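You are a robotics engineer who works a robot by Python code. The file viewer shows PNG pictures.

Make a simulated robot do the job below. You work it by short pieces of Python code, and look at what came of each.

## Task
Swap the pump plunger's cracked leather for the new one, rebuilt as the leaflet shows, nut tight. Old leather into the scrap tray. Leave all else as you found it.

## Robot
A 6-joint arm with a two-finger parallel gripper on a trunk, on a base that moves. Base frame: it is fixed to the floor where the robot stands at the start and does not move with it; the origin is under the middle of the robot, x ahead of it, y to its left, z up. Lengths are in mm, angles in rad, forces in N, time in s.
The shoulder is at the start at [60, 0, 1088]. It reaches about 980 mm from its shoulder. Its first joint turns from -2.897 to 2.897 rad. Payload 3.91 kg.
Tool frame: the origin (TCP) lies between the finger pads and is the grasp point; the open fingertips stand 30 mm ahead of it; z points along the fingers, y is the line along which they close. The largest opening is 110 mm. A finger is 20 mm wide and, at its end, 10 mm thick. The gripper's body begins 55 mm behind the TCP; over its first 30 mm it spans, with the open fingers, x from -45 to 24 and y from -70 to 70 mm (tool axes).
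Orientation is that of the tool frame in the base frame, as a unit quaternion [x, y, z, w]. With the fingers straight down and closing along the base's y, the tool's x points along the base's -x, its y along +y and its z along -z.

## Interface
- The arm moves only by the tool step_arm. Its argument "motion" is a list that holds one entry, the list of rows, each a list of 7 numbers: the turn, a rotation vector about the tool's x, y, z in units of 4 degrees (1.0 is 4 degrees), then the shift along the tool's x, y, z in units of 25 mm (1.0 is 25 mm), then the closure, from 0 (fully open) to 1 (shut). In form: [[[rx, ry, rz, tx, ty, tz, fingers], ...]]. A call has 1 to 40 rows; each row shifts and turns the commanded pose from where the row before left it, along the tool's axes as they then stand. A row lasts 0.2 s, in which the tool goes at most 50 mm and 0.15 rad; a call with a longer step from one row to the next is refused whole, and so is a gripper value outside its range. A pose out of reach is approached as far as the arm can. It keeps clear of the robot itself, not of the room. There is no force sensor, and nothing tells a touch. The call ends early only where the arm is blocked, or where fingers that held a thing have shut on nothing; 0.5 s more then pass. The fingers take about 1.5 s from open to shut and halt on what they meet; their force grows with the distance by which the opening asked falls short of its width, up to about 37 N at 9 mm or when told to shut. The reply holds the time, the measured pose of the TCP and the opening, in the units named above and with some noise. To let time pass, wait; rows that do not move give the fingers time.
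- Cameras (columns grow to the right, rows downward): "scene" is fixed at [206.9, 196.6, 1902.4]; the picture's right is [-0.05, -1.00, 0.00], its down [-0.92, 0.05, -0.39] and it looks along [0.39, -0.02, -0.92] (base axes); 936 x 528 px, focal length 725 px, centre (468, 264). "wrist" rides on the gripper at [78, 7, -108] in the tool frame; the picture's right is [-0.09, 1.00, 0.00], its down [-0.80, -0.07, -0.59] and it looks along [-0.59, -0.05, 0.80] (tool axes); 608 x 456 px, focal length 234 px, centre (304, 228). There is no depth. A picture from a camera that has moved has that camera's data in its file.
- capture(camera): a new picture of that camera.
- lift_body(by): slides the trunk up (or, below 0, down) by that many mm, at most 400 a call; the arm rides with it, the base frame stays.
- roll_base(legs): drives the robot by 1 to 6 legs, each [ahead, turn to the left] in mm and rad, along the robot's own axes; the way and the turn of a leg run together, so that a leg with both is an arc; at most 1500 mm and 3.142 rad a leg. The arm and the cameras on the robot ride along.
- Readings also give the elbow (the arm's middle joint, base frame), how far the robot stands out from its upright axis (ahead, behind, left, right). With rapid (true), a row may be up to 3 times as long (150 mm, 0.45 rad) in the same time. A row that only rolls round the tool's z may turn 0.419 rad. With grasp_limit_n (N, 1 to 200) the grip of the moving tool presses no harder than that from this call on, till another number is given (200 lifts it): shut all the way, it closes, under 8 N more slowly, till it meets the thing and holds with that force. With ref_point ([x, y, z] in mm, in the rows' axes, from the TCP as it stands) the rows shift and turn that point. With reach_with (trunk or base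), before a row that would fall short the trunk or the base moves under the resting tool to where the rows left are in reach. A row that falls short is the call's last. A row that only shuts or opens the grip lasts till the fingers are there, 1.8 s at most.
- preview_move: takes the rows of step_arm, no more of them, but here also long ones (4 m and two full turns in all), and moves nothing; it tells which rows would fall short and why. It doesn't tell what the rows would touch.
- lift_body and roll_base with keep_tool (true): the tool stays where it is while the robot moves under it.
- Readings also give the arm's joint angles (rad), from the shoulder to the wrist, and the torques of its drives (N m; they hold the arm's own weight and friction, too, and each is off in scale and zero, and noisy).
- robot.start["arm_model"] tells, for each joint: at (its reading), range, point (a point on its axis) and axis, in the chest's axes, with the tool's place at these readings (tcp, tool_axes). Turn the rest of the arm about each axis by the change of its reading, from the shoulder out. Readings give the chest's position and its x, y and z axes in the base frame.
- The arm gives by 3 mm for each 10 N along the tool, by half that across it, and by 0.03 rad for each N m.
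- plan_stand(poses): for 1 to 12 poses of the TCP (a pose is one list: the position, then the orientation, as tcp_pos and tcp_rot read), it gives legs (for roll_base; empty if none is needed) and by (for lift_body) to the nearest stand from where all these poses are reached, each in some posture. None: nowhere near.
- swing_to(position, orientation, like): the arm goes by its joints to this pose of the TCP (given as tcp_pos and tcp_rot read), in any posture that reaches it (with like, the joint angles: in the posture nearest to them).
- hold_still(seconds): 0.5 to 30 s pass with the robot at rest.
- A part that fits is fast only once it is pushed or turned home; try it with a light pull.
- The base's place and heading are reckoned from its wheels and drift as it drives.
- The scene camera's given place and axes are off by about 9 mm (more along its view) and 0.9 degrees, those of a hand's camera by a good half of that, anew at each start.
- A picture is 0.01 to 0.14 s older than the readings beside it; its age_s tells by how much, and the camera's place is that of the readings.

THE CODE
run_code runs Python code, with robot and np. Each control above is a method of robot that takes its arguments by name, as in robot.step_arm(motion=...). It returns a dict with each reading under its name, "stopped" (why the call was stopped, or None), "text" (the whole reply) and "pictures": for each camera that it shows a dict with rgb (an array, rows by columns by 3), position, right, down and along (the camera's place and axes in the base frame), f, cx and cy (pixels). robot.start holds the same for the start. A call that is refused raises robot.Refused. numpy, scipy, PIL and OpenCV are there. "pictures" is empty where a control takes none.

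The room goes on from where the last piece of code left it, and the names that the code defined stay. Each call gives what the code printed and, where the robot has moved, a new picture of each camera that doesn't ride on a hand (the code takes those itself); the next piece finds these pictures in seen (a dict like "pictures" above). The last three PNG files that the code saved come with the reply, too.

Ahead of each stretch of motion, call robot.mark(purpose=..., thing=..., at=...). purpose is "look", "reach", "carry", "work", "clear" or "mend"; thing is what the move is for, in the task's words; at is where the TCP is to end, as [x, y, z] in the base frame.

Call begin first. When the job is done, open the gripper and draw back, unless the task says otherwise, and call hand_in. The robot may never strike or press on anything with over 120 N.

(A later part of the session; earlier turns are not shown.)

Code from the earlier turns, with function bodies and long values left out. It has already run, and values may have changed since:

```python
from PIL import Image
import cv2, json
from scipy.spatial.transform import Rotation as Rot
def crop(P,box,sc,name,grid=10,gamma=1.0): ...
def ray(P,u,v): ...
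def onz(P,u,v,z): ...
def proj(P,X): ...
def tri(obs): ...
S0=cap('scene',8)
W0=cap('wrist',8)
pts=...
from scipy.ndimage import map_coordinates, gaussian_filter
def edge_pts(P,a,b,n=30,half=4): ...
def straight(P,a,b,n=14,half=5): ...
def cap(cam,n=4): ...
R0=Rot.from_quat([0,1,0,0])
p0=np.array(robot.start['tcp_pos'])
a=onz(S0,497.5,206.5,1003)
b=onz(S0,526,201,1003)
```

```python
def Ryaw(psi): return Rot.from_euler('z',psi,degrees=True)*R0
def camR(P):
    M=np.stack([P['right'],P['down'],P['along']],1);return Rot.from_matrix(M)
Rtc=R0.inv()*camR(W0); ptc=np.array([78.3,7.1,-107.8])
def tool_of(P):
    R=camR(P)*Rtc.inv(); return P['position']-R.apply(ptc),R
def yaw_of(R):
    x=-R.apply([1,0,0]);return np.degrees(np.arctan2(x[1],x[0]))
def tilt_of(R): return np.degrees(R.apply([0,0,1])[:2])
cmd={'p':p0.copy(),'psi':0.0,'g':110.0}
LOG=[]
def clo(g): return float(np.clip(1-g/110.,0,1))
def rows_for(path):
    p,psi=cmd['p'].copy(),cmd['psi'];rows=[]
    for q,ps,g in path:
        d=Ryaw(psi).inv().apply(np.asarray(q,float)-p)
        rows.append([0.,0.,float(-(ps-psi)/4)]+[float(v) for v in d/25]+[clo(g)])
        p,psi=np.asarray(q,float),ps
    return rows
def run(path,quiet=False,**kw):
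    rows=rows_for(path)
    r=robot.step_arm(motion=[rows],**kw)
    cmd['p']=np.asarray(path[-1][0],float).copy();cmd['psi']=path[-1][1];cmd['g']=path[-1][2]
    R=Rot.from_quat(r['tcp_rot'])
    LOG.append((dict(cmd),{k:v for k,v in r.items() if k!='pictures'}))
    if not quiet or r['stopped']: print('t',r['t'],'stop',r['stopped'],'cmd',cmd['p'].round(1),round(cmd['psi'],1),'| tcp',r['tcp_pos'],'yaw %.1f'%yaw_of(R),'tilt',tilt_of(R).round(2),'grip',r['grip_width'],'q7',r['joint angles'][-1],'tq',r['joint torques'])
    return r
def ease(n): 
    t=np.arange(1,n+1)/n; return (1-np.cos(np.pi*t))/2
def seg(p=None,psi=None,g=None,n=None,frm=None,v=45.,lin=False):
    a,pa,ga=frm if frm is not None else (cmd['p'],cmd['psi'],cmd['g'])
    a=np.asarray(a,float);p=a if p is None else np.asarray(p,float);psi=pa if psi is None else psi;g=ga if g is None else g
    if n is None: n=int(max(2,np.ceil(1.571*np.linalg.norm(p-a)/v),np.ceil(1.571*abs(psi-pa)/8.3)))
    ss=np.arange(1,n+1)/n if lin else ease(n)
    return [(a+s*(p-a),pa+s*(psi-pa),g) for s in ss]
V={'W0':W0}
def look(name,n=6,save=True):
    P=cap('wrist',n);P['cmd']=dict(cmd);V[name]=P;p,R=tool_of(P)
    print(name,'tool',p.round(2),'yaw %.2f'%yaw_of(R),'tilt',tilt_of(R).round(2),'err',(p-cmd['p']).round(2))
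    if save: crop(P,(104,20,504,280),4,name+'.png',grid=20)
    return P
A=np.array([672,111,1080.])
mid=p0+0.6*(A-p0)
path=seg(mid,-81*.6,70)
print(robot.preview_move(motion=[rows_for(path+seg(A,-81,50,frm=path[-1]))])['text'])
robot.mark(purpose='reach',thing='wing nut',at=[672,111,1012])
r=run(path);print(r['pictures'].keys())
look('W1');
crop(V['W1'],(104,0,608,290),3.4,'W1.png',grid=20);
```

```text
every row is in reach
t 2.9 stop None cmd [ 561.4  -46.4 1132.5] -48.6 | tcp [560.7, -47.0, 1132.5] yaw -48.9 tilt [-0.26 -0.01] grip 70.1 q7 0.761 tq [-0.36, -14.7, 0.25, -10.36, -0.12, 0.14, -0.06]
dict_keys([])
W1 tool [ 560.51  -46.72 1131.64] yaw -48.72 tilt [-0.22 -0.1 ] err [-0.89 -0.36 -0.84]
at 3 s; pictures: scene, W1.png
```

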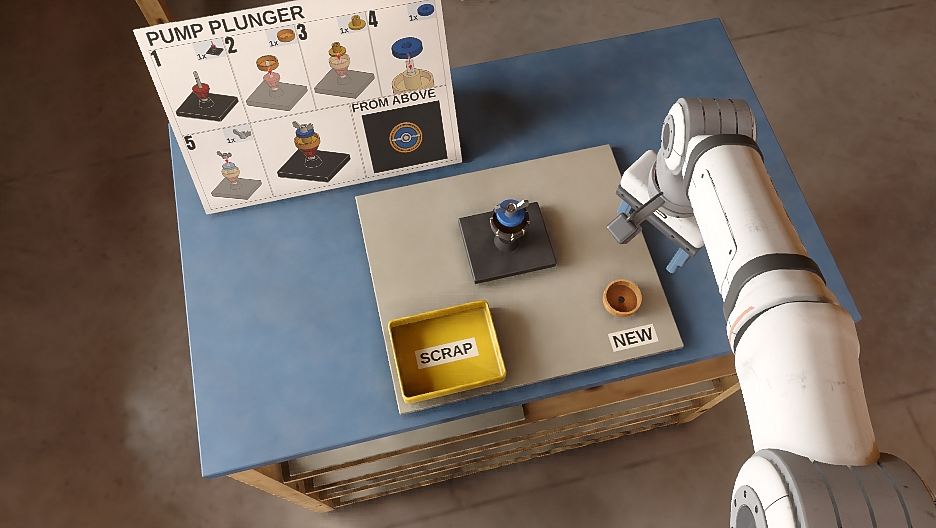

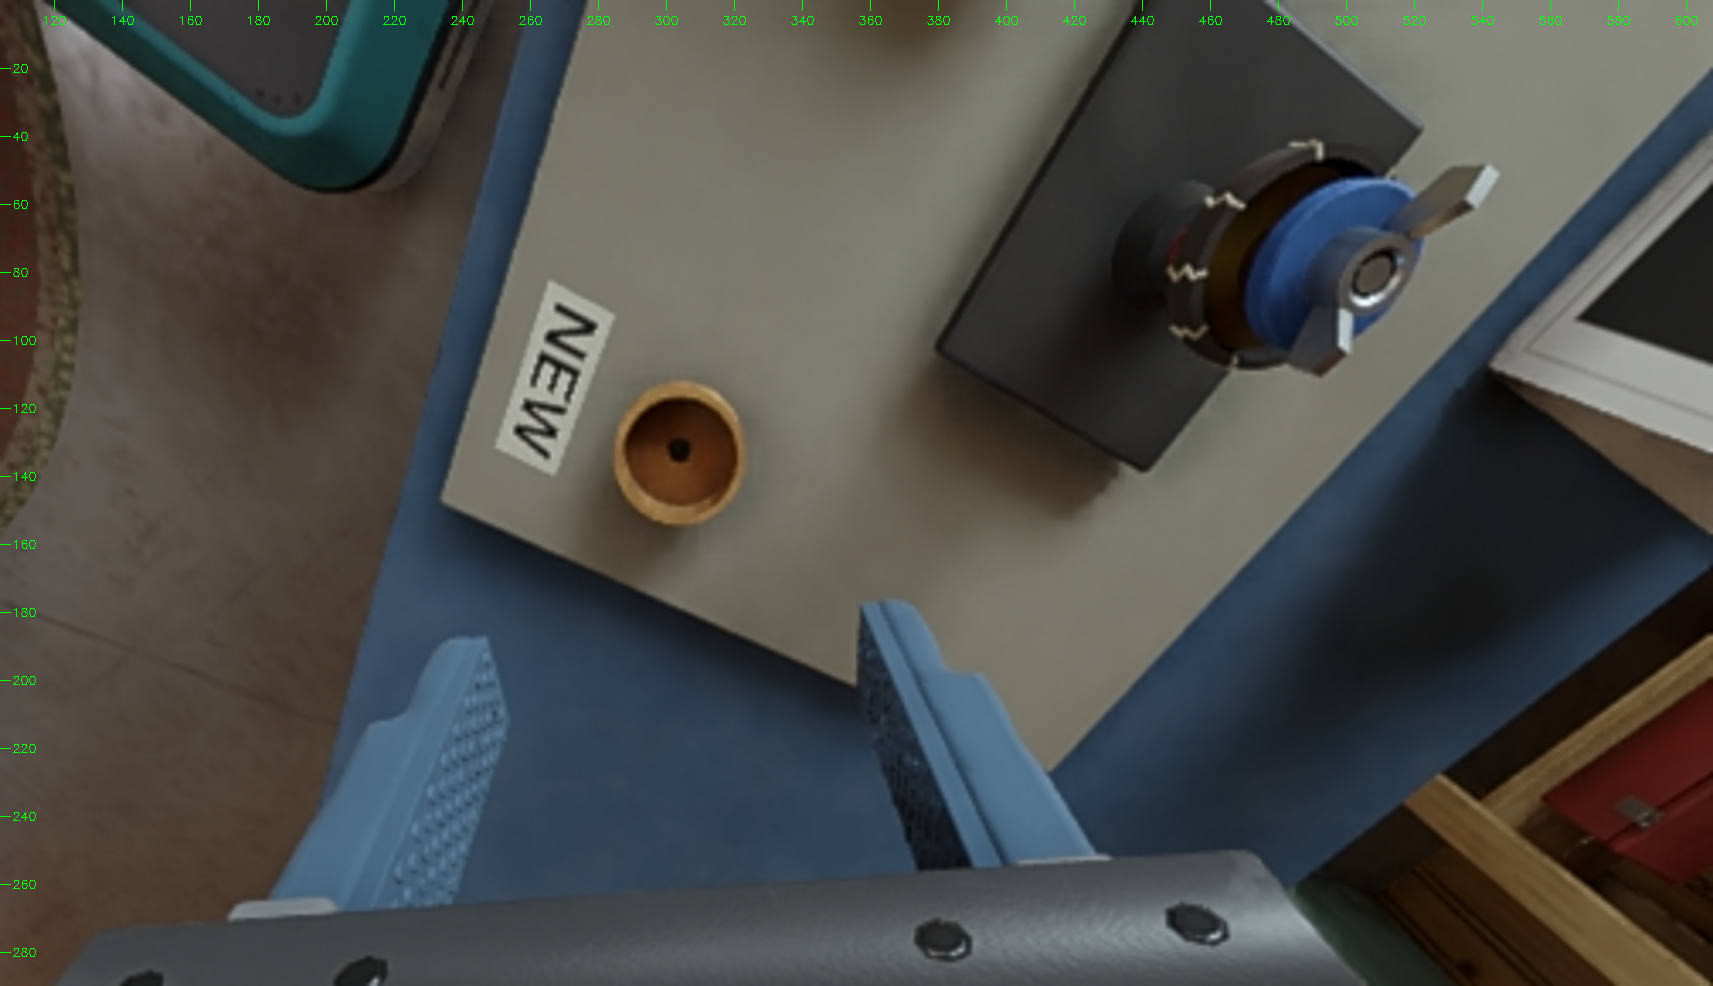

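```python
W1=V['W1'];V['S0']=S0;V['S1']=cap('scene',6)
print(tri([(W0,519.7,260),(W1,508.1,79.7)]))
X,e=tri([(W0,519.7,260),(W1,508.1,79.7),(S0,511.3,207.5)]);print(X,e)
print(tri([(W1,508.1,79.7),(S0,511.3,207.5)]))
crop(W1,(425,30,555,120),12,'a.png');
```

```text
(array([668.92792166, 109.23968725, 995.03733524]), [array([-0.1,  0.2]), array([-0.2, -0.6])])
[671.63041009 110.52328714 993.59862645] [array([-0.6,  0.7]), array([ 1.7, -0. ]), array([-0.1,  1.7])]
(array([673.68553926, 110.36127074, 991.39527114]), [array([0.9, 1.6]), array([-0.2,  1.1])])
at 3 s; pictures: a.png
```

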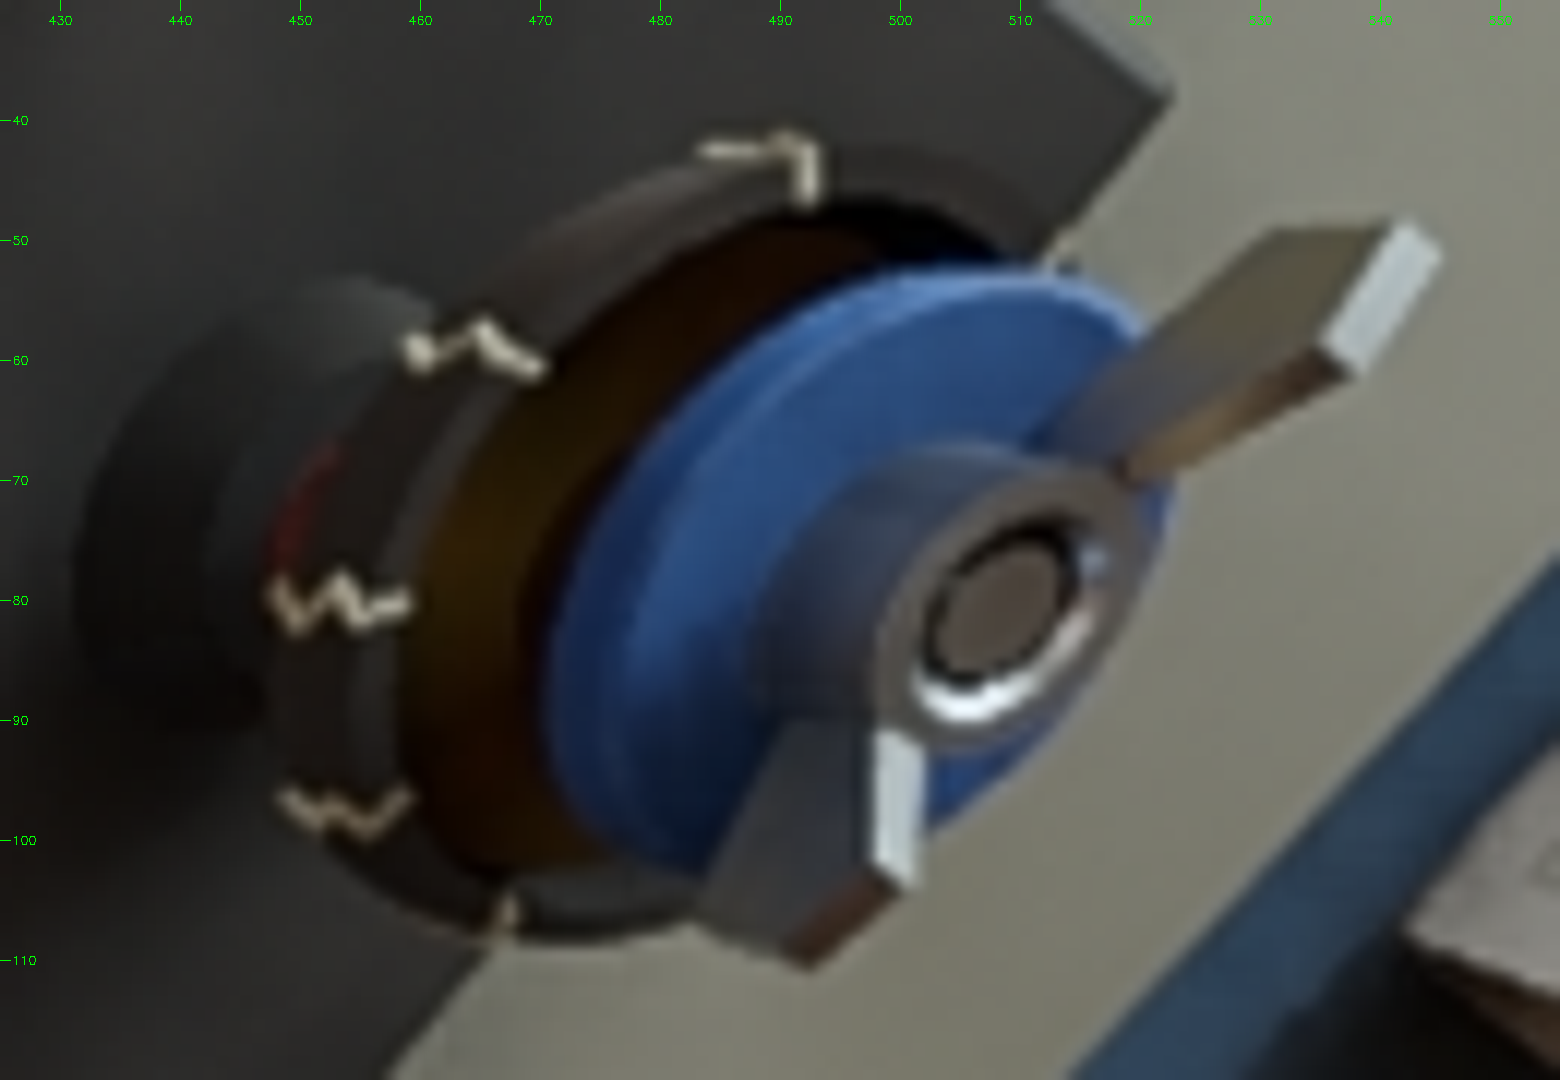

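```python
r=run(seg([670,110,1058],-81,44))
look('W2');V['S2']=cap('scene',6)
crop(V['W2'],(250,100,360,220),10,'a.png');
```

```text
t 5.0 stop None cmd [ 670.  110. 1058.] -81.0 | tcp [668.6, 109.5, 1058.0] yaw -80.9 tilt [ 0.09 -0.07] grip 44.3 q7 1.59 tq [-0.49, -20.72, 0.26, -10.2, 0.03, -0.03, -0.1]
W2 tool [ 669.78  109.77 1058.7 ] yaw -80.85 tilt [0.02 0.  ] err [-0.22 -0.23  0.7 ]
at 5 s; pictures: scene, W2.png, a.png
```

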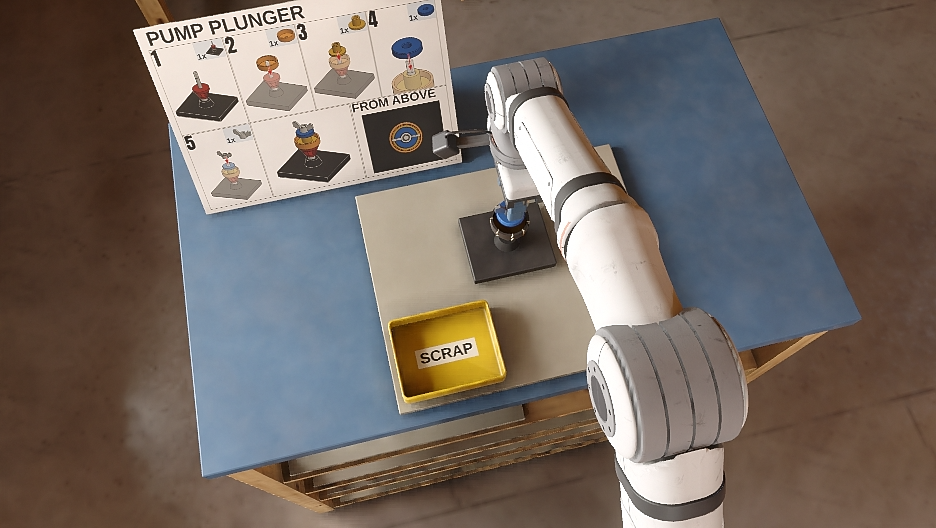

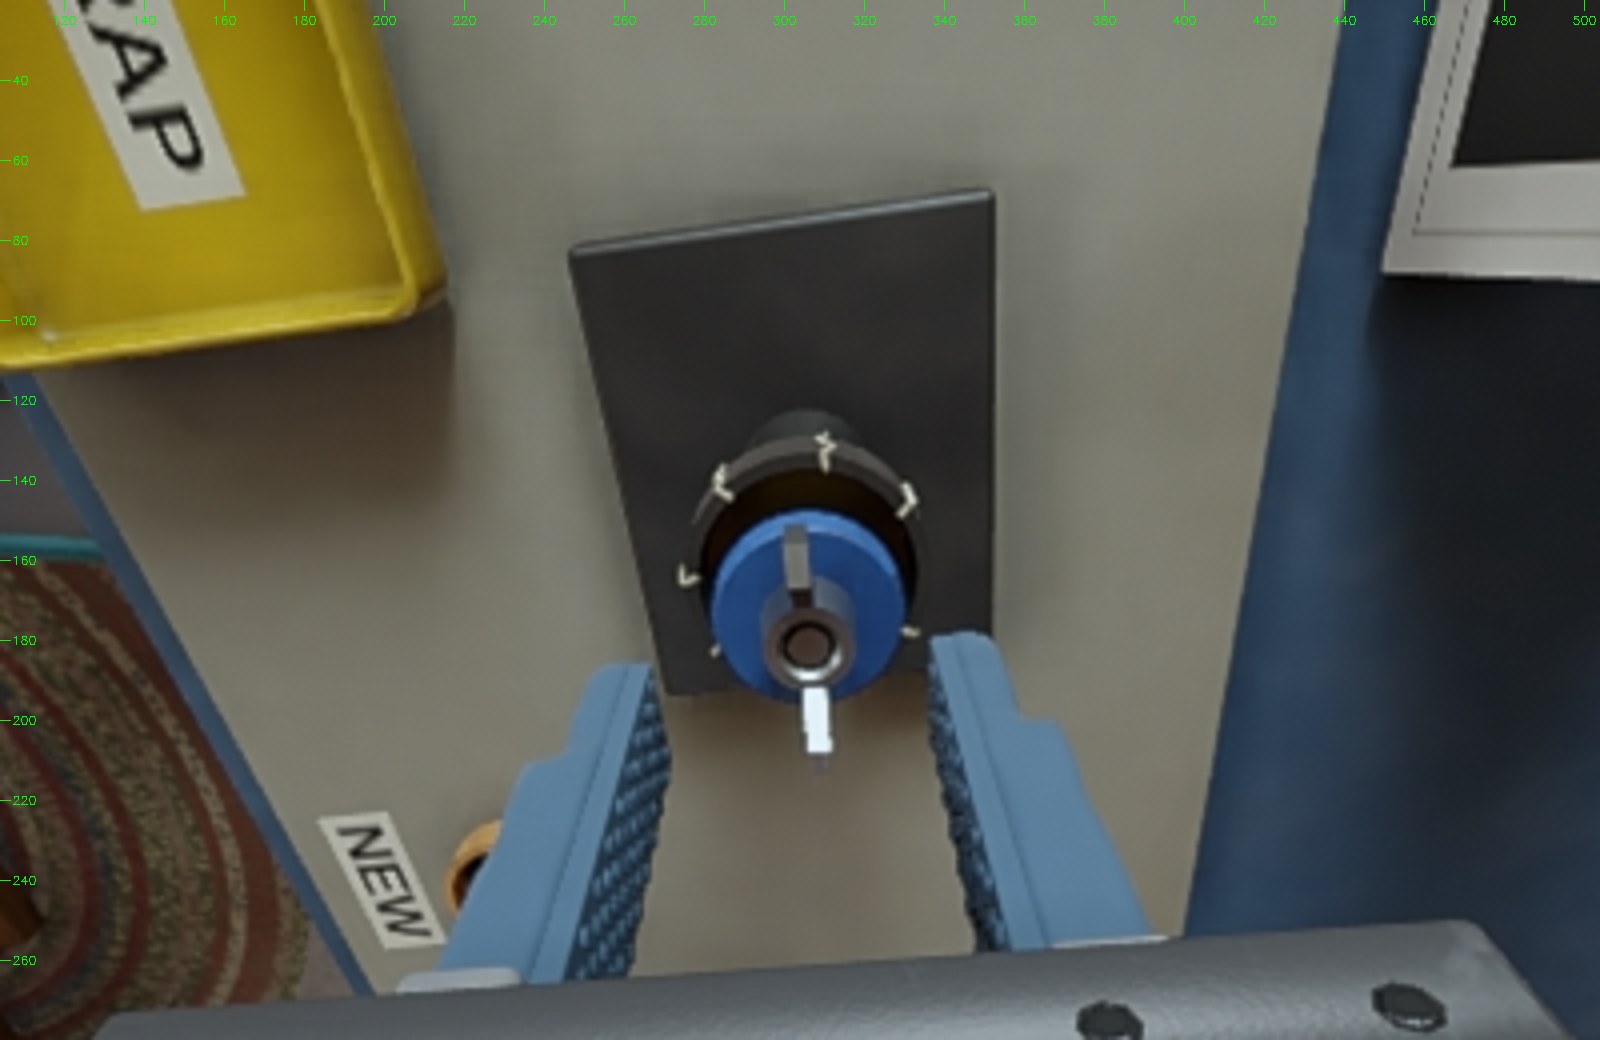

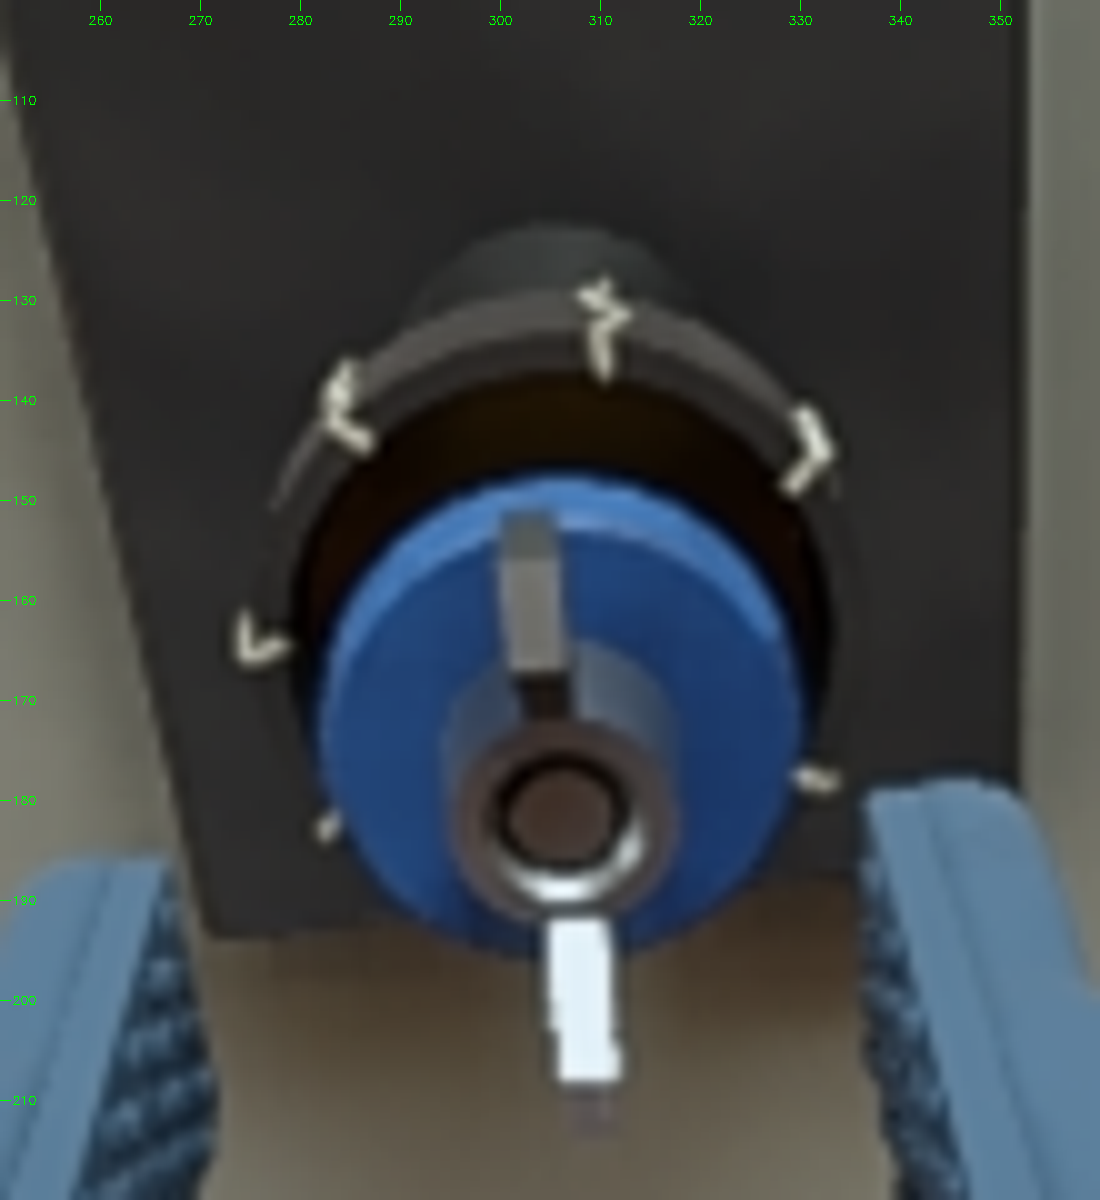

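```python
W2=V['W2']
crop(W2,(0,0,608,300),3,'a.png',grid=20,gamma=.8);crop(W1,(0,0,608,300),3,'b.png',grid=20,gamma=.8);crop(S0,(340,90,700,420),4,'c.png',grid=20);
```

```text
at 5 s; pictures: a.png, b.png, c.png
```

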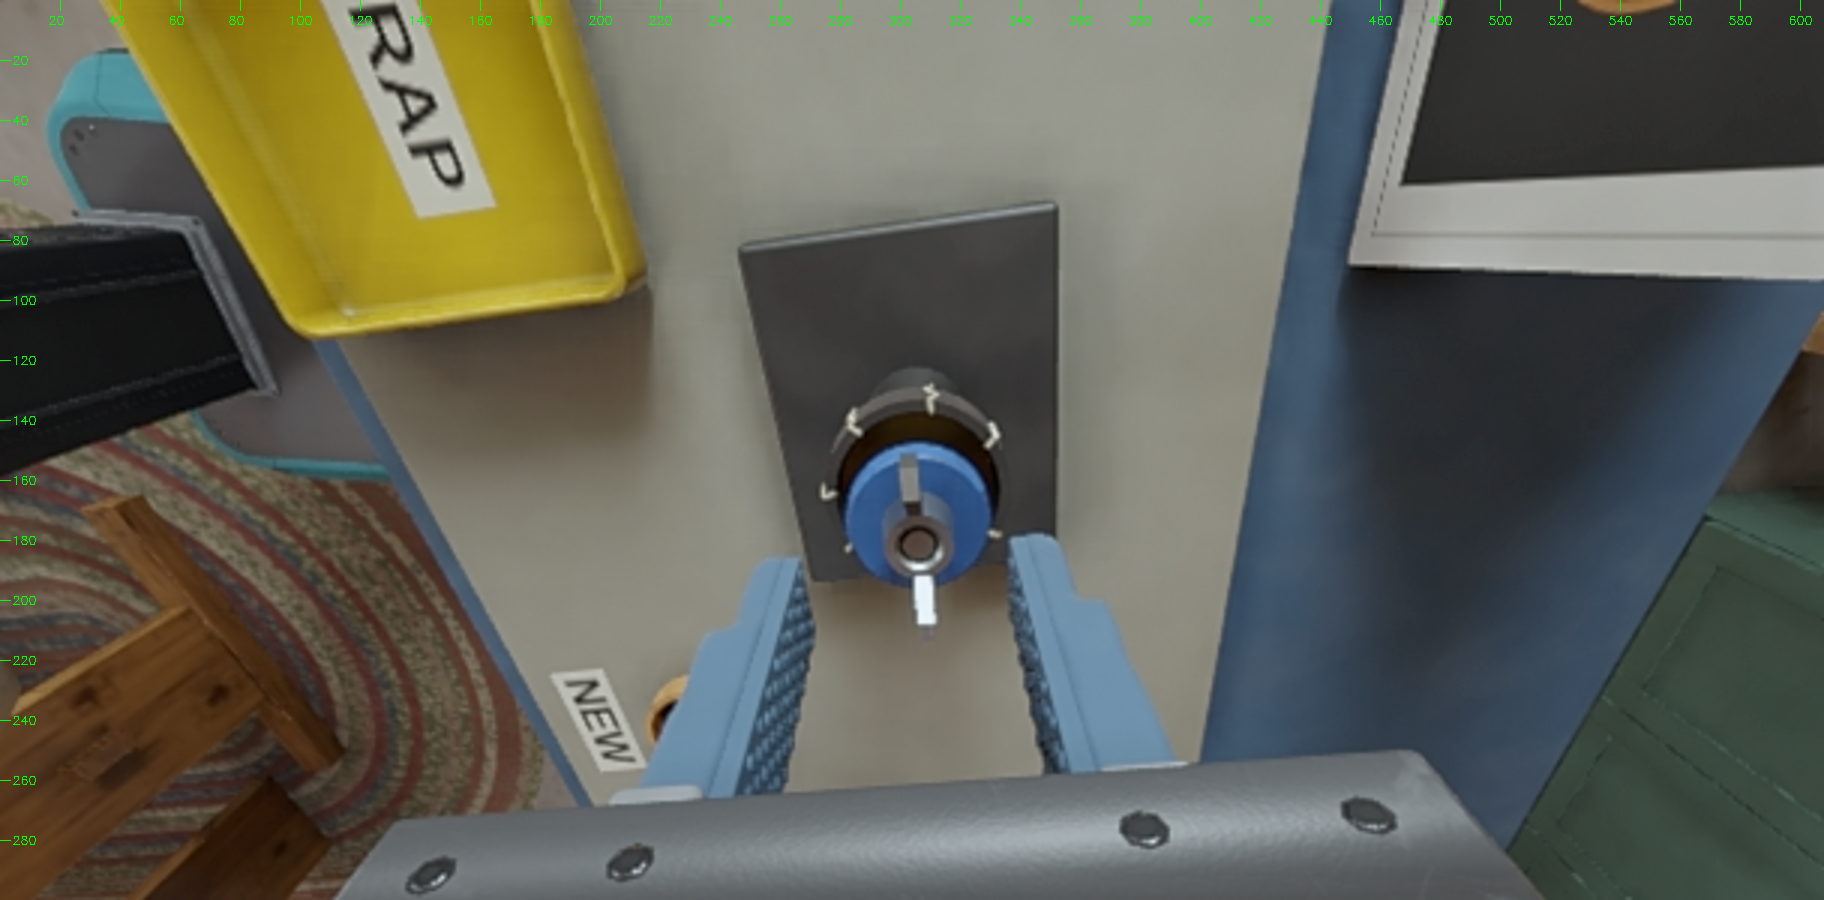

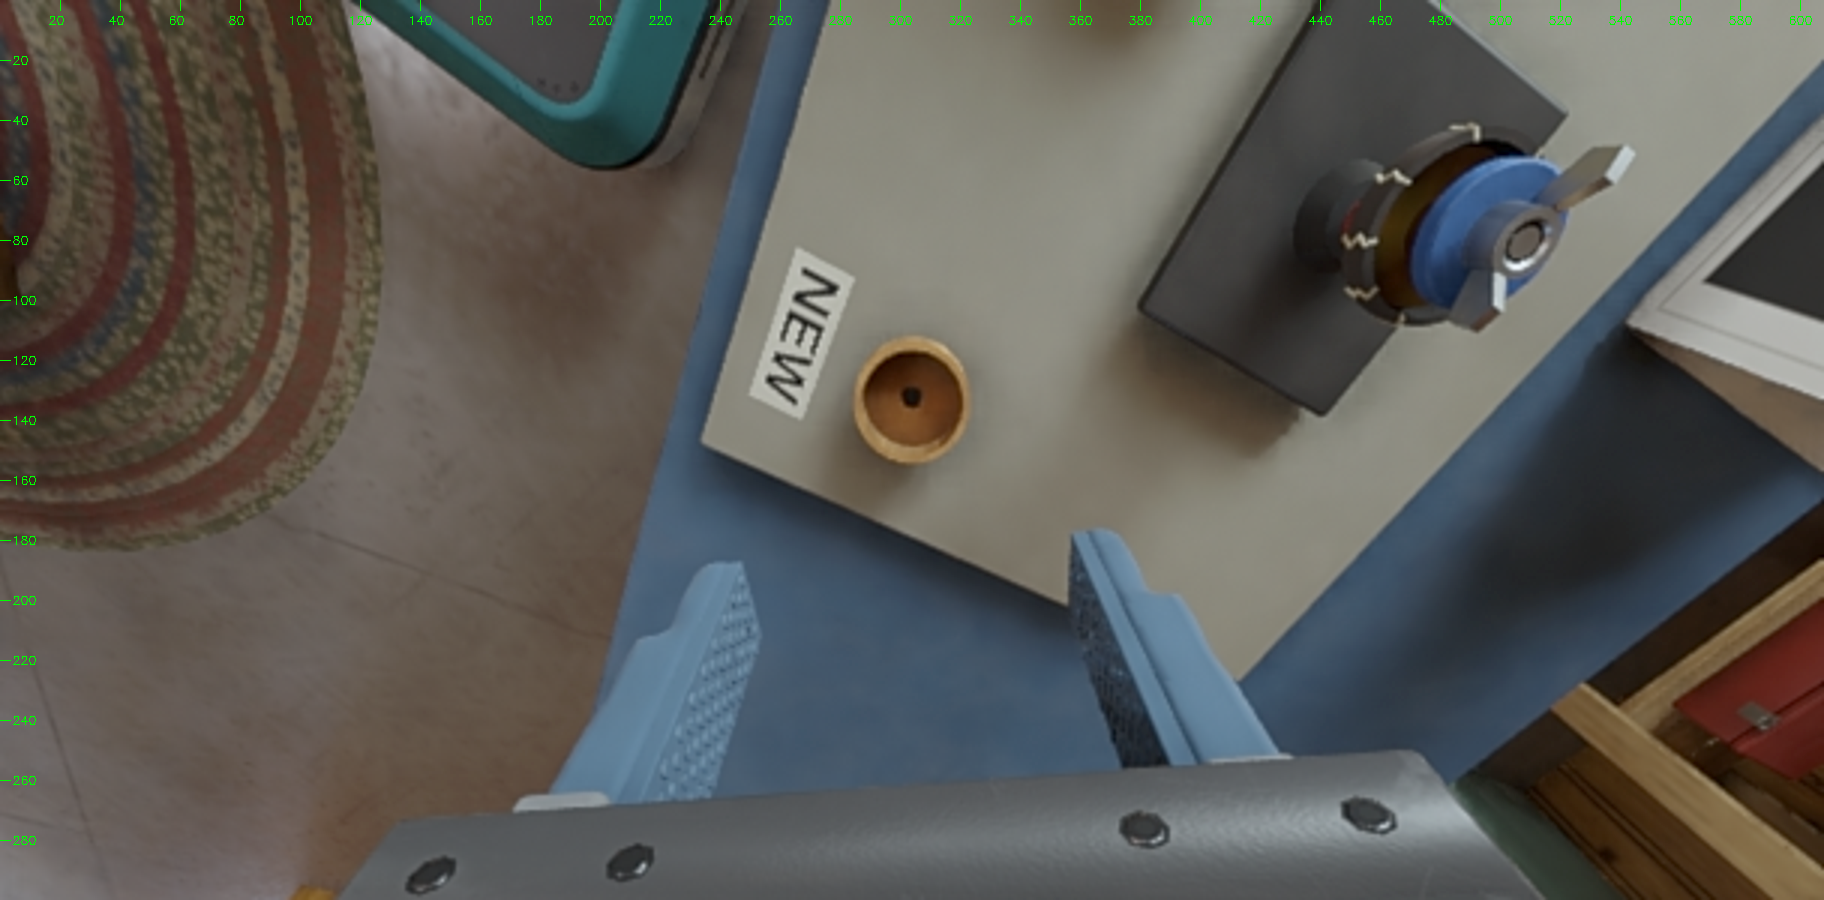

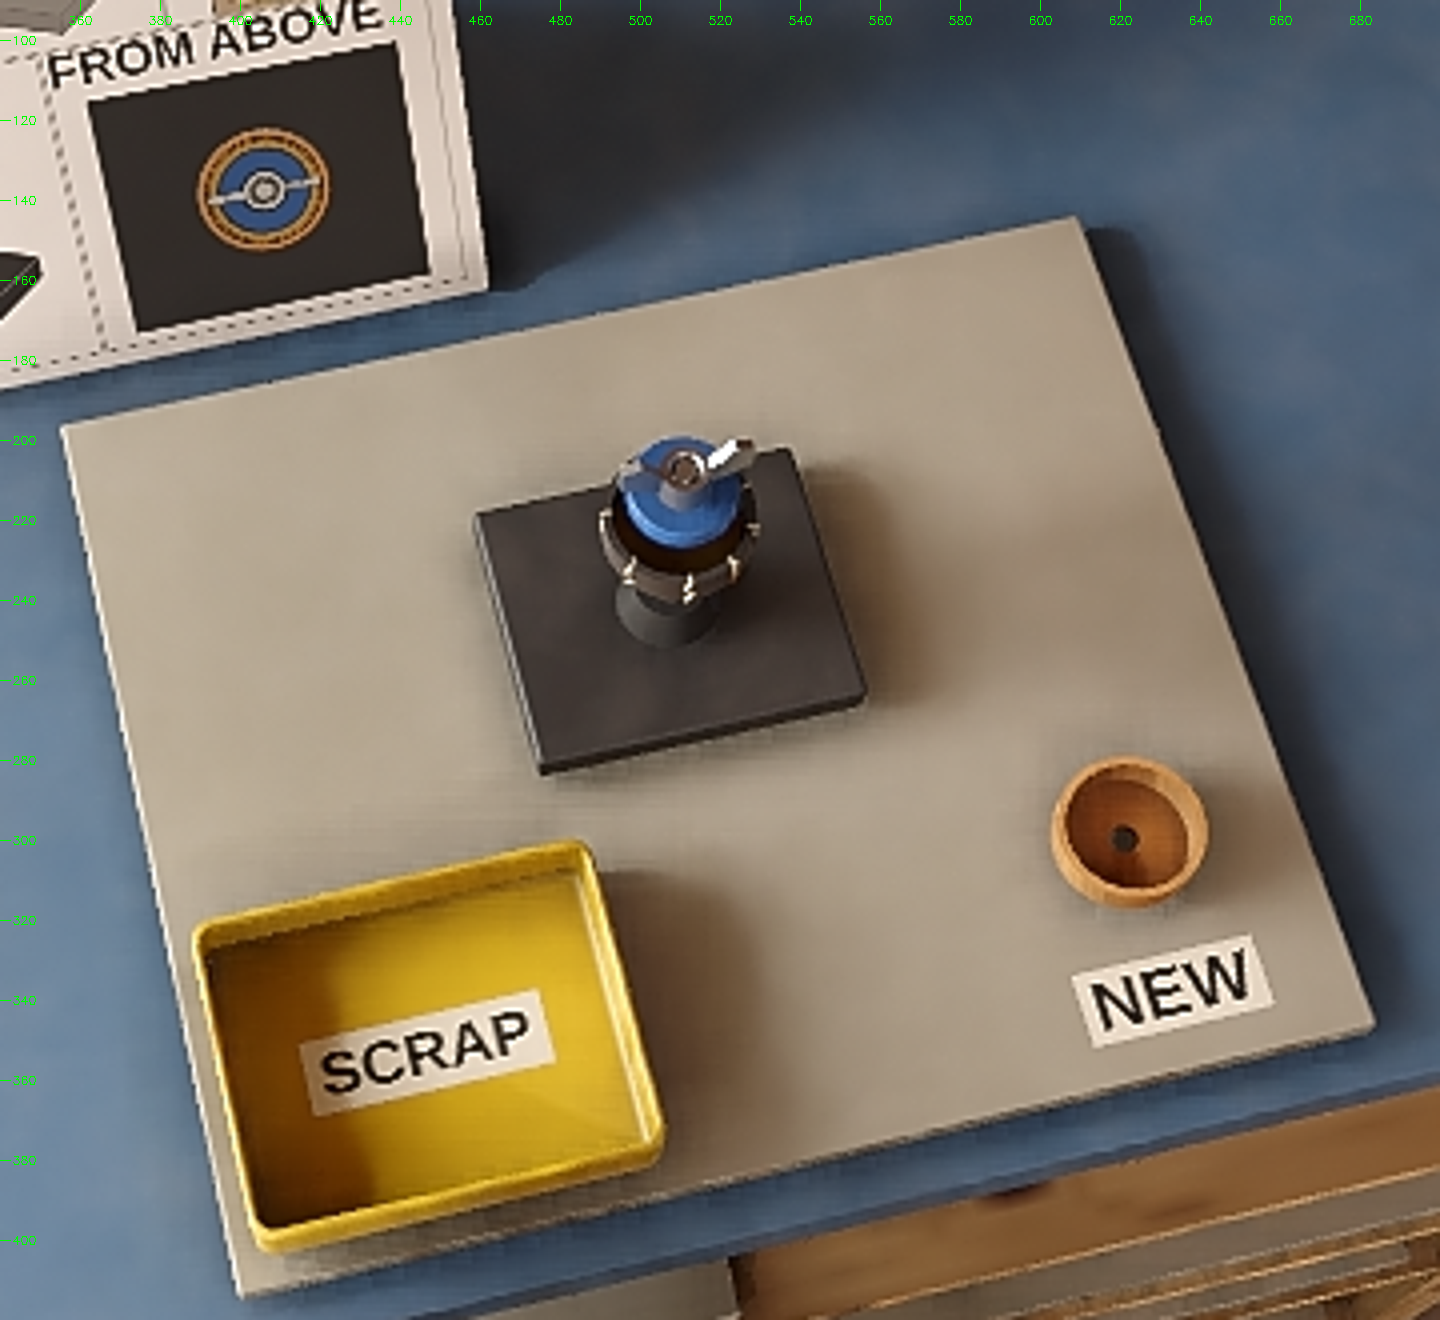

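```python
from scipy.optimize import least_squares
s4=lambda x,y:(340+x/4,90+y/4); w3=lambda x,y:(x/3,y/3); w0=lambda x,y:(360+x/6,90+y/6)
OBS={
'nFL':{'S0':s4(1071,976),'W0':w0(447,447),'W1':w3(855,277),'W2':w3(601,668)},
'nFR':{'S0':s4(1251,934),'W0':w0(228,501),'W1':w3(802,420)},
'nNR':{'S0':s4(1275,1005),'W0':w0(222,422),'W1':w3(748,395),'W2':w3(602,771)},
'nNL':{'S0':s4(1093,1048),'W0':w0(450,366),'W1':w3(796,247),'W2':w3(550,673)},
'mNR':{'S0':s4(1376,1024),'W0':w0(111,400),'W1':w3(700,440)},
'sFR':{'S0':s4(539,990),'W2':w3(496,206),'W0':w0(1080,412)},
'sNR':{'S0':s4(556,1060),'W2':w3(418,218)},
'blk':{'S0':s4(430,273),'W1':w3(1706,287),'W2':w3(1400,186)},
'lfR':{'S0':s4(490,288),'W1':w3(1627,324),'W2':w3(1349,265)},
'bNL':{'S0':s4(541,766),'W0':w0(962,657),'W2':w3(738,249)},
'bNR':{'S0':s4(866,691),'W0':w0(582,737),'W1':w3(1142,306),'W2':w3(813,582)},
'bFL':{'S0':s4(476,512),'W1':w3(1569,114),'W2':w3(1058,205)},
'bFR':{'S0':s4(790,447),'W1':w3(1324,417)},
'stud':{'S0':(511.3,207.5),'W0':(519.7,260),'W1':(508.3,80.6),'W2':(306.0,181.5)},
'hole':{'S0':s4(1124,839),'W1':w3(911.5,397)},
'wL':{'W1':(425+1340/12,30+362/12),'W2':(303.5,167.0)},
'wR':{'W1':(425+893/12,30+875/12),'W2':(308.9,208.2)},
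}
SIG={k:0.4 for k in OBS}
for k in ['bNL','bNR','bFL','bFR','mNR','lfR']: SIG[k]=0.7
FING=[((10,-55,30),(218,189.8)),((-10,-55,30),(226.3,214.5)),((10,55,30),(389,175)),((-10,55,30),(385.5,201)),
((10,-35,30),(247.3,187.3)),((-10,-35,30),(253.8,212)),((10,35,30),(357,177.6)),
((10,-22,30),(266.7,185.7)),((10,22,30),(336.5,179.2))]
def corr(P,x,scene=False):
    Q=dict(P);R=camR(P)
    d=x[6:12] if scene else x[:6]
    Q['position']=P['position']+R.apply(d[:3]);M=(R*Rot.from_rotvec(np.radians(d[3:6]))).as_matrix()
    Q['right'],Q['down'],Q['along']=M.T
    return Q
def C(n,x=None): return corr(V[n],CAL if x is None else x,n[0]=='S')
TOOLCAM={'position':ptc,'right':Rtc.as_matrix()[:,0],'down':Rtc.as_matrix()[:,1],'along':Rtc.as_matrix()[:,2],'f':W0['f'],'cx':304.,'cy':228.}
def BA(usef=True,verbose=True):
    keys=list(OBS);X0=[tri([(V[n],*uv) for n,uv in OBS[k].items()])[0] for k in keys]
    names=sorted({n for k in keys for n in OBS[k]})
    def res(x):
        cs={n:C(n,x) for n in names};out=[x[:3]/3.,x[3:6]/.35,x[6:9]/7,x[9:12]/.6,x[12:14]/.7]
        X=x[14:].reshape(-1,3)
        for k,Xk in zip(keys,X):
            for n,uv in OBS[k].items(): out.append((proj(cs[n],Xk)-uv)/SIG.get(k,.4))
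        zs=np.array([X[keys.index(k),2] for k in ['nFL','nFR','nNR','nNL','mNR']]);out.append((zs-zs.mean())/.3)
        zs=np.array([X[keys.index(k),2] for k in ['bFL','bFR','bNR','bNL']]);out.append((zs-zs.mean())/.3)
        if usef:
            T=corr(TOOLCAM,x)
            for p,uv in FING: out.append((proj(T,np.array(p)+[np.sign(p[0])*x[12],0,x[13]])-uv)/.4)
        return np.concatenate(out)
    sol=least_squares(res,np.r_[np.zeros(14),np.ravel(X0)],loss='soft_l1',f_scale=2)
    cov=np.linalg.inv(sol.jac.T@sol.jac);sd=np.sqrt(np.diag(cov));x=sol.x
    print('cal',x[:14].round(2),'\nsd',sd[:14].round(2),'rms',np.sqrt(np.mean(sol.fun**2)))
    X=dict(zip(keys,x[14:].reshape(-1,3)))
    for i,k in enumerate(keys):
        if verbose or k=='stud': print(k,X[k].round(1),sd[14+3*i:17+3*i].round(1),{n:(proj(C(n,x),X[k])-uv).round(1).tolist() for n,uv in OBS[k].items()})
    return x[:14],X
BA(False,False)
CAL,PT=BA()
```

```text
cal [ 1.3   0.9   1.37 -0.02 -0.33  0.3  -1.66  0.84 -4.55 -0.01  0.29  0.11
 -0.    0.  ] 
sd [1.52 2.07 2.44 0.13 0.12 0.18 4.37 4.34 3.74 0.21 0.22 0.2  0.7  0.7 ] rms 0.5616878207247995
stud [672.3 106.5 995. ] [1.2 1.2 3. ] {'S0': [-0.1, 0.2], 'W0': [0.1, 0.2], 'W1': [-0.0, 0.2], 'W2': [-0.0, -0.1]}
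cal [ 1.37  2.91  2.67  0.07 -0.35  0.18  0.53 -0.27 -1.96 -0.04  0.28  0.02
 -0.46 -0.  ] 
sd [0.19 0.51 0.64 0.1  0.04 0.07 3.93 4.01 1.96 0.21 0.21 0.12 0.12 0.68] rms 0.6234451038388046
nFL [518.5 -34.5 869.4] [0.4 0.5 1. ] {'S0': [-0.1, 0.1], 'W0': [-0.4, -0.0], 'W1': [0.1, -0.2], 'W2': [0.1, 0.1]}
nFR [ 531.2 -104.   869.3] [0.5 0.6 1. ] {'S0': [-0.2, -0.0], 'W0': [-0.5, 0.1], 'W1': [-0.0, -0.2]}
nNR [ 503.4 -109.1  869.2] [0.5 0.6 1. ] {'S0': [0.1, -0.1], 'W0': [-0.1, 0.2], 'W1': [0.3, -0.2], 'W2': [-0.5, 0.3]}
nNL [490.9 -39.7 869.3] [0.5 0.6 1. ] {'S0': [0.3, -0.2], 'W0': [-0.3, -0.2], 'W1': [0.4, -0.5], 'W2': [-0.2, 0.2]}
mNR [ 493.4 -145.   869.3] [0.8 0.8 1.1] {'S0': [-0.0, 0.4], 'W0': [0.4, 0.5], 'W1': [-0.2, 0.3]}
sFR [523.  164.  873.8] [0.5 0.5 1.1] {'S0': [-0.3, -0.2], 'W2': [0.1, 0.2], 'W0': [0.2, -0.4]}
sNR [495.4 159.  874.8] [0.6 0.5 1.2] {'S0': [0.0, -0.0], 'W2': [0.0, -0.0]}
blk [832.  189.7 873.1] [0.8 0.4 1.5] {'S0': [0.1, -0.1], 'W1': [-0.3, -1.4], 'W2': [0.4, 0.3]}
lfR [829.8 165.5 862.8] [1.3 0.6 2.1] {'S0': [-0.1, -0.1], 'W1': [-0.1, -0.1], 'W2': [-0.0, 0.1]}
bNL [607.5 157.7 884.7] [0.6 0.6 1.2] {'S0': [0.1, -0.2], 'W0': [0.8, 0.0], 'W2': [0.0, 0.2]}
bNR [630.1  32.5 884.8] [0.7 0.7 1.2] {'S0': [-0.2, 0.6], 'W0': [-0.3, 0.3], 'W1': [0.2, 1.0], 'W2': [-0.5, -0.8]}
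bFL [714.5 177.3 884.8] [0.6 0.5 1.2] {'S0': [-0.2, 0.5], 'W1': [0.1, 0.1], 'W2': [0.2, 0.1]}
bFR [737.   51.5 884.8] [1.  0.8 1.2] {'S0': [-0.2, 0.2], 'W1': [0.1, 0.2]}
stud [672.4 104.7 995.6] [0.3 0.3 0.9] {'S0': [0.0, 0.1], 'W0': [0.1, 0.4], 'W1': [-0.1, -0.0], 'W2': [0.0, -0.1]}
hole [569.6 -61.  874.3] [1.1 1.1 4.4] {'S0': [0.2, 0.0], 'W1': [0.1, -0.1]}
wL [ 669.5  120.9 1007. ] [0.3 0.3 0.9] {'W1': [-0.1, -0.2], 'W2': [0.1, 0.1]}
wR [ 675.7   87.4 1007.2] [0.3 0.3 0.9] {'W1': [0.1, 0.2], 'W2': [-0.1, -0.1]}
at 5 s; pictures: none, as the robot has not moved
```

```python
def circ(c,r,n=90):
    a=np.linspace(0,2*np.pi,n,endpoint=False);return np.array(c)+np.stack([r*np.cos(a),r*np.sin(a),0*a],1)
def overlay(n,box,sc,circles,name,gamma=.8,pts=()):
    P=C(n);a=crop(P,box,sc,name,gamma=gamma)
    cols=[(255,0,0),(0,255,0),(255,255,0),(255,0,255),(0,255,255),(255,128,0),(255,255,255)]
    for i,(c,r) in enumerate(circles):
        for u,v in (proj(P,circ(c,r,60))-box[:2])*sc: cv2.circle(a,(int(round(u)),int(round(v))),1,cols[i%7],-1)
    for p in pts:
        u,v=(proj(P,p)-box[:2])*sc;cv2.drawMarker(a,(int(u),int(v)),(255,0,0),0,10)
    Image.fromarray(a).save(name);return a
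def fitc(obs,c0,r0,fixxy=False,fixz=False,fixr=False):
    def un(x): return np.array([c0[0] if fixxy else x[0],c0[1] if fixxy else x[1],c0[2] if fixz else x[2]]),(r0 if fixr else x[3])
    def res(x):
        c,r=un(x);out=[]
        for n,uvs in obs.items():
            P=C(n)
            for u,v in uvs: out.append(np.linalg.norm((onz(P,u,v,c[2])-c)[:2])-r)
        return np.r_[out,1e-4*(x-np.r_[c0,r0])]
    s=least_squares(res,np.r_[c0,r0],loss='soft_l1',f_scale=.3);c,r=un(s.x)
    return c.round(2),round(r,2),round(float(np.std(s.fun[:-4])),2)
a1=lambda L:[(425+x/12,30+y/12) for x,y in L]; a2=lambda L:[(250+x/10,100+y/10) for x,y in L]; a0=lambda L:[(470+x/14,185+y/14) for x,y in L]
AX=np.array([672.4,104.7])
print('washer top',fitc({'W1':a1([(622,700),(700,490),(850,345),(1000,290),(1178,500),(940,820),(660,830)]),'W2':a2([(320,750),(380,600),(620,530),(750,610),(803,730),(700,925),(480,950)])},[*AX,984],20))
print('washer bot',fitc({'W1':a1([(543,700),(580,545),(700,390),(850,290),(600,830)]),'W2':a2([(560,475),(450,505),(680,505),(380,570),(750,575)])},[*AX,977],20,fixxy=True))
print('hub top',fitc({'W1':a1([(868,680),(920,545),(1050,462),(1148,540),(1100,660),(980,752)]),'W2':a2([(448,820),(480,750),(565,718),(650,750),(679,815),(640,897),(490,900)])},[*AX,996],9))
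print('hub bot',fitc({'W1':a1([(748,660),(780,560),(870,470)]),'W2':a2([(470,680),(620,648),(660,680)])},[*AX,984],9,fixxy=True,fixr=True))
print('rim in',fitc({'W1':a1([(397,700),(440,510),(600,315),(850,197),(470,865)]),'W2':a2([(560,370),(400,425),(292,620),(720,420),(833,620)])},[*AX,966],25))
```

```text
washer top (array([672.66, 104.58, 984.4 ]), np.float64(19.34), 0.38)
washer bot (array([672.4 , 104.7 , 974.62]), np.float64(19.68), 0.24)
hub top (array([672.65, 104.39, 996.58]), np.float64(9.04), 0.16)
hub bot (array([672.4, 104.7, 982.2]), 9, 0.46)
rim in (array([672.73, 104.76, 961.46]), np.float64(24.51), 0.16)
at 5 s; pictures: none, as the robot has not moved
```

```python
AX=np.array([672.5,104.6])
robot.mark(purpose='reach',thing='wing nut',at=[672.5,104.6,1016])
r=run(seg([*AX,1016],-79.5,30,n=5))
look('W3',save=False)
overlay('W3',(250,130,360,240),10,[([*AX,996.5],9),([*AX,983.5],19.5),([*AX,961.5],24.5),([*AX,995.6],4)],'a.png');
```

```text
t 6.1 stop None cmd [ 672.5  104.6 1016. ] -79.5 | tcp [671.9, 103.1, 1016.8] yaw -79.7 tilt [0. 0.] grip 30.0 q7 1.559 tq [-0.68, -18.23, 0.31, -8.14, 0.02, 0.04, -0.05]
W3 tool [ 670.84  103.11 1017.03] yaw -79.75 tilt [-0.01 -0.09] err [-1.66 -1.49  1.03]
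at 6 s; pictures: scene, a.png
```

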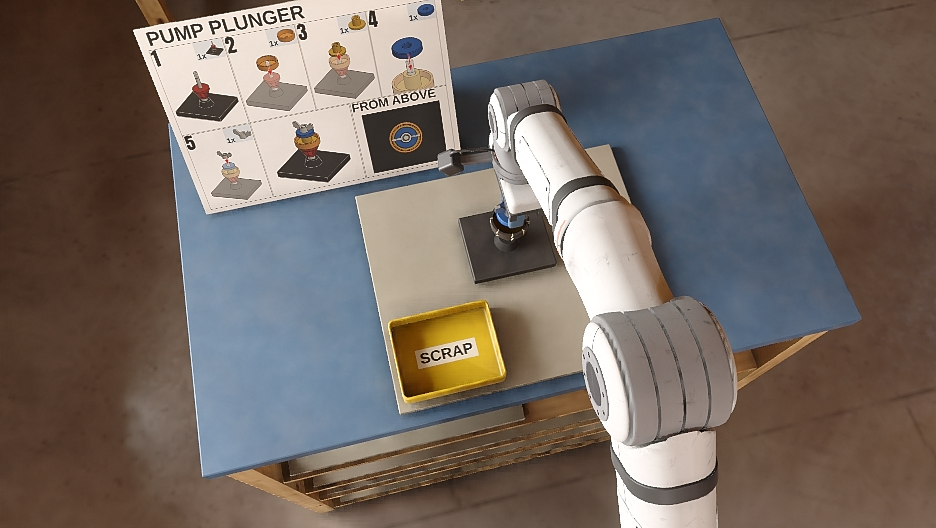

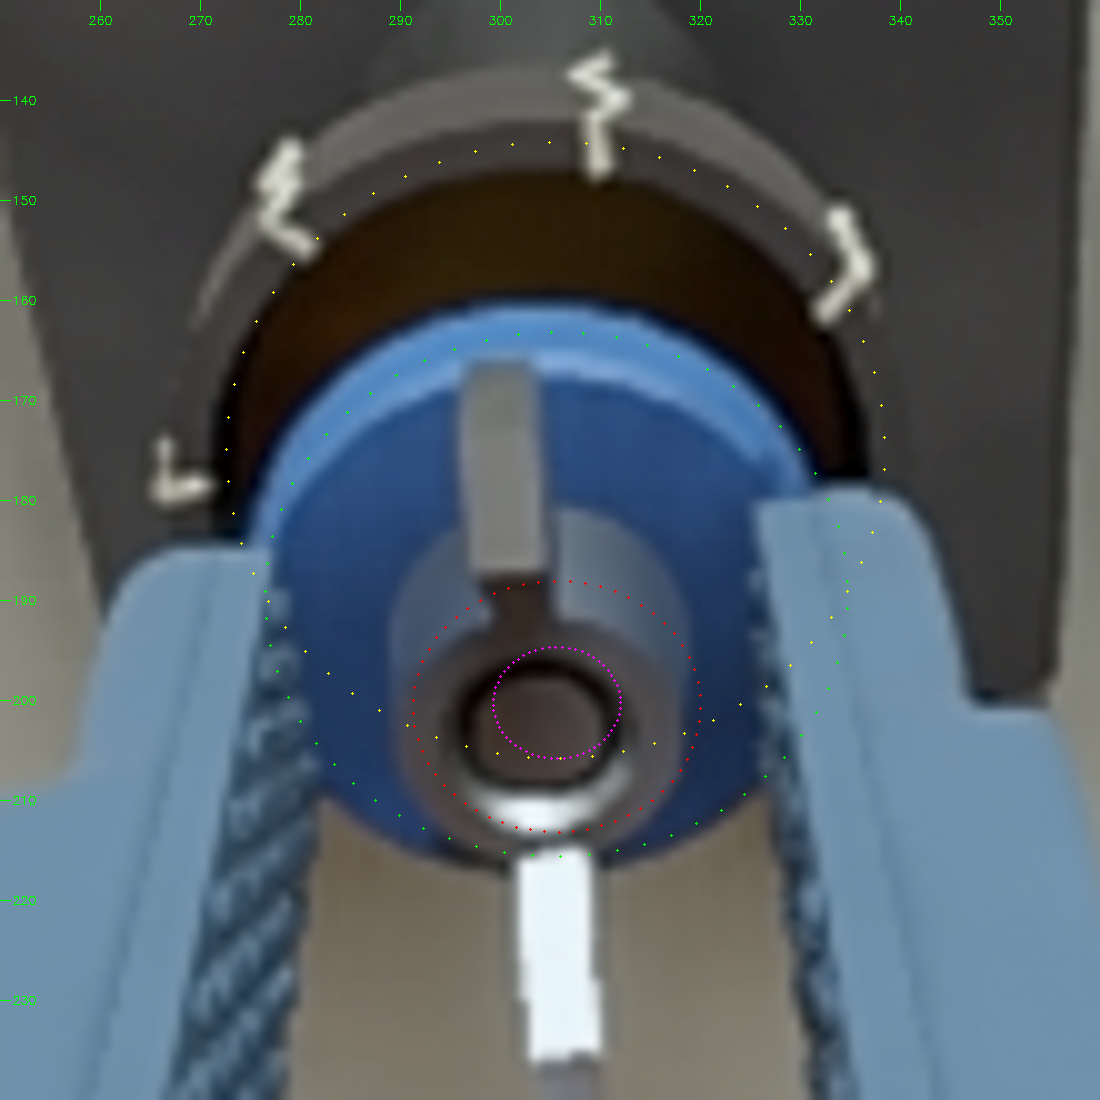

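```python
W3=V['W3']
crop(W3,(0,0,608,300),3,'a.png',grid=20,gamma=.8);
for c,l in LOG: print(l['tcp_pos'],l['joint angles'],l['chest position'],l['robot x, y, heading'],l['trunk travel left (down, up)'])
print(robot.capture(camera='wrist')['pictures']['wrist']['position'],W3['position'])
```

```text
[560.7, -47.0, 1132.5] [0.093, 0.295, 0.0, 1.714, -0.003, 1.136, 0.761] [0.7, 0.7, 1087.9] [0.2, -1.5, -0.002] [-513.0, 97.0]
[668.6, 109.5, 1058.0] [-0.176, 0.635, 0.0, 1.375, 0.0, 1.129, 1.59] [0.8, 0.7, 1087.9] [0.2, -1.5, -0.002] [-513.0, 97.0]
[671.9, 103.1, 1016.8] [-0.168, 0.682, 0.0, 1.412, 0.0, 1.047, 1.559] [0.4, 0.6, 1088.0] [0.2, -1.5, -0.002] [-513.0, 97.0]
[ 663.9  181.6 1124.7] [ 663.9  181.6 1124.7]
at 6 s; pictures: a.png
```

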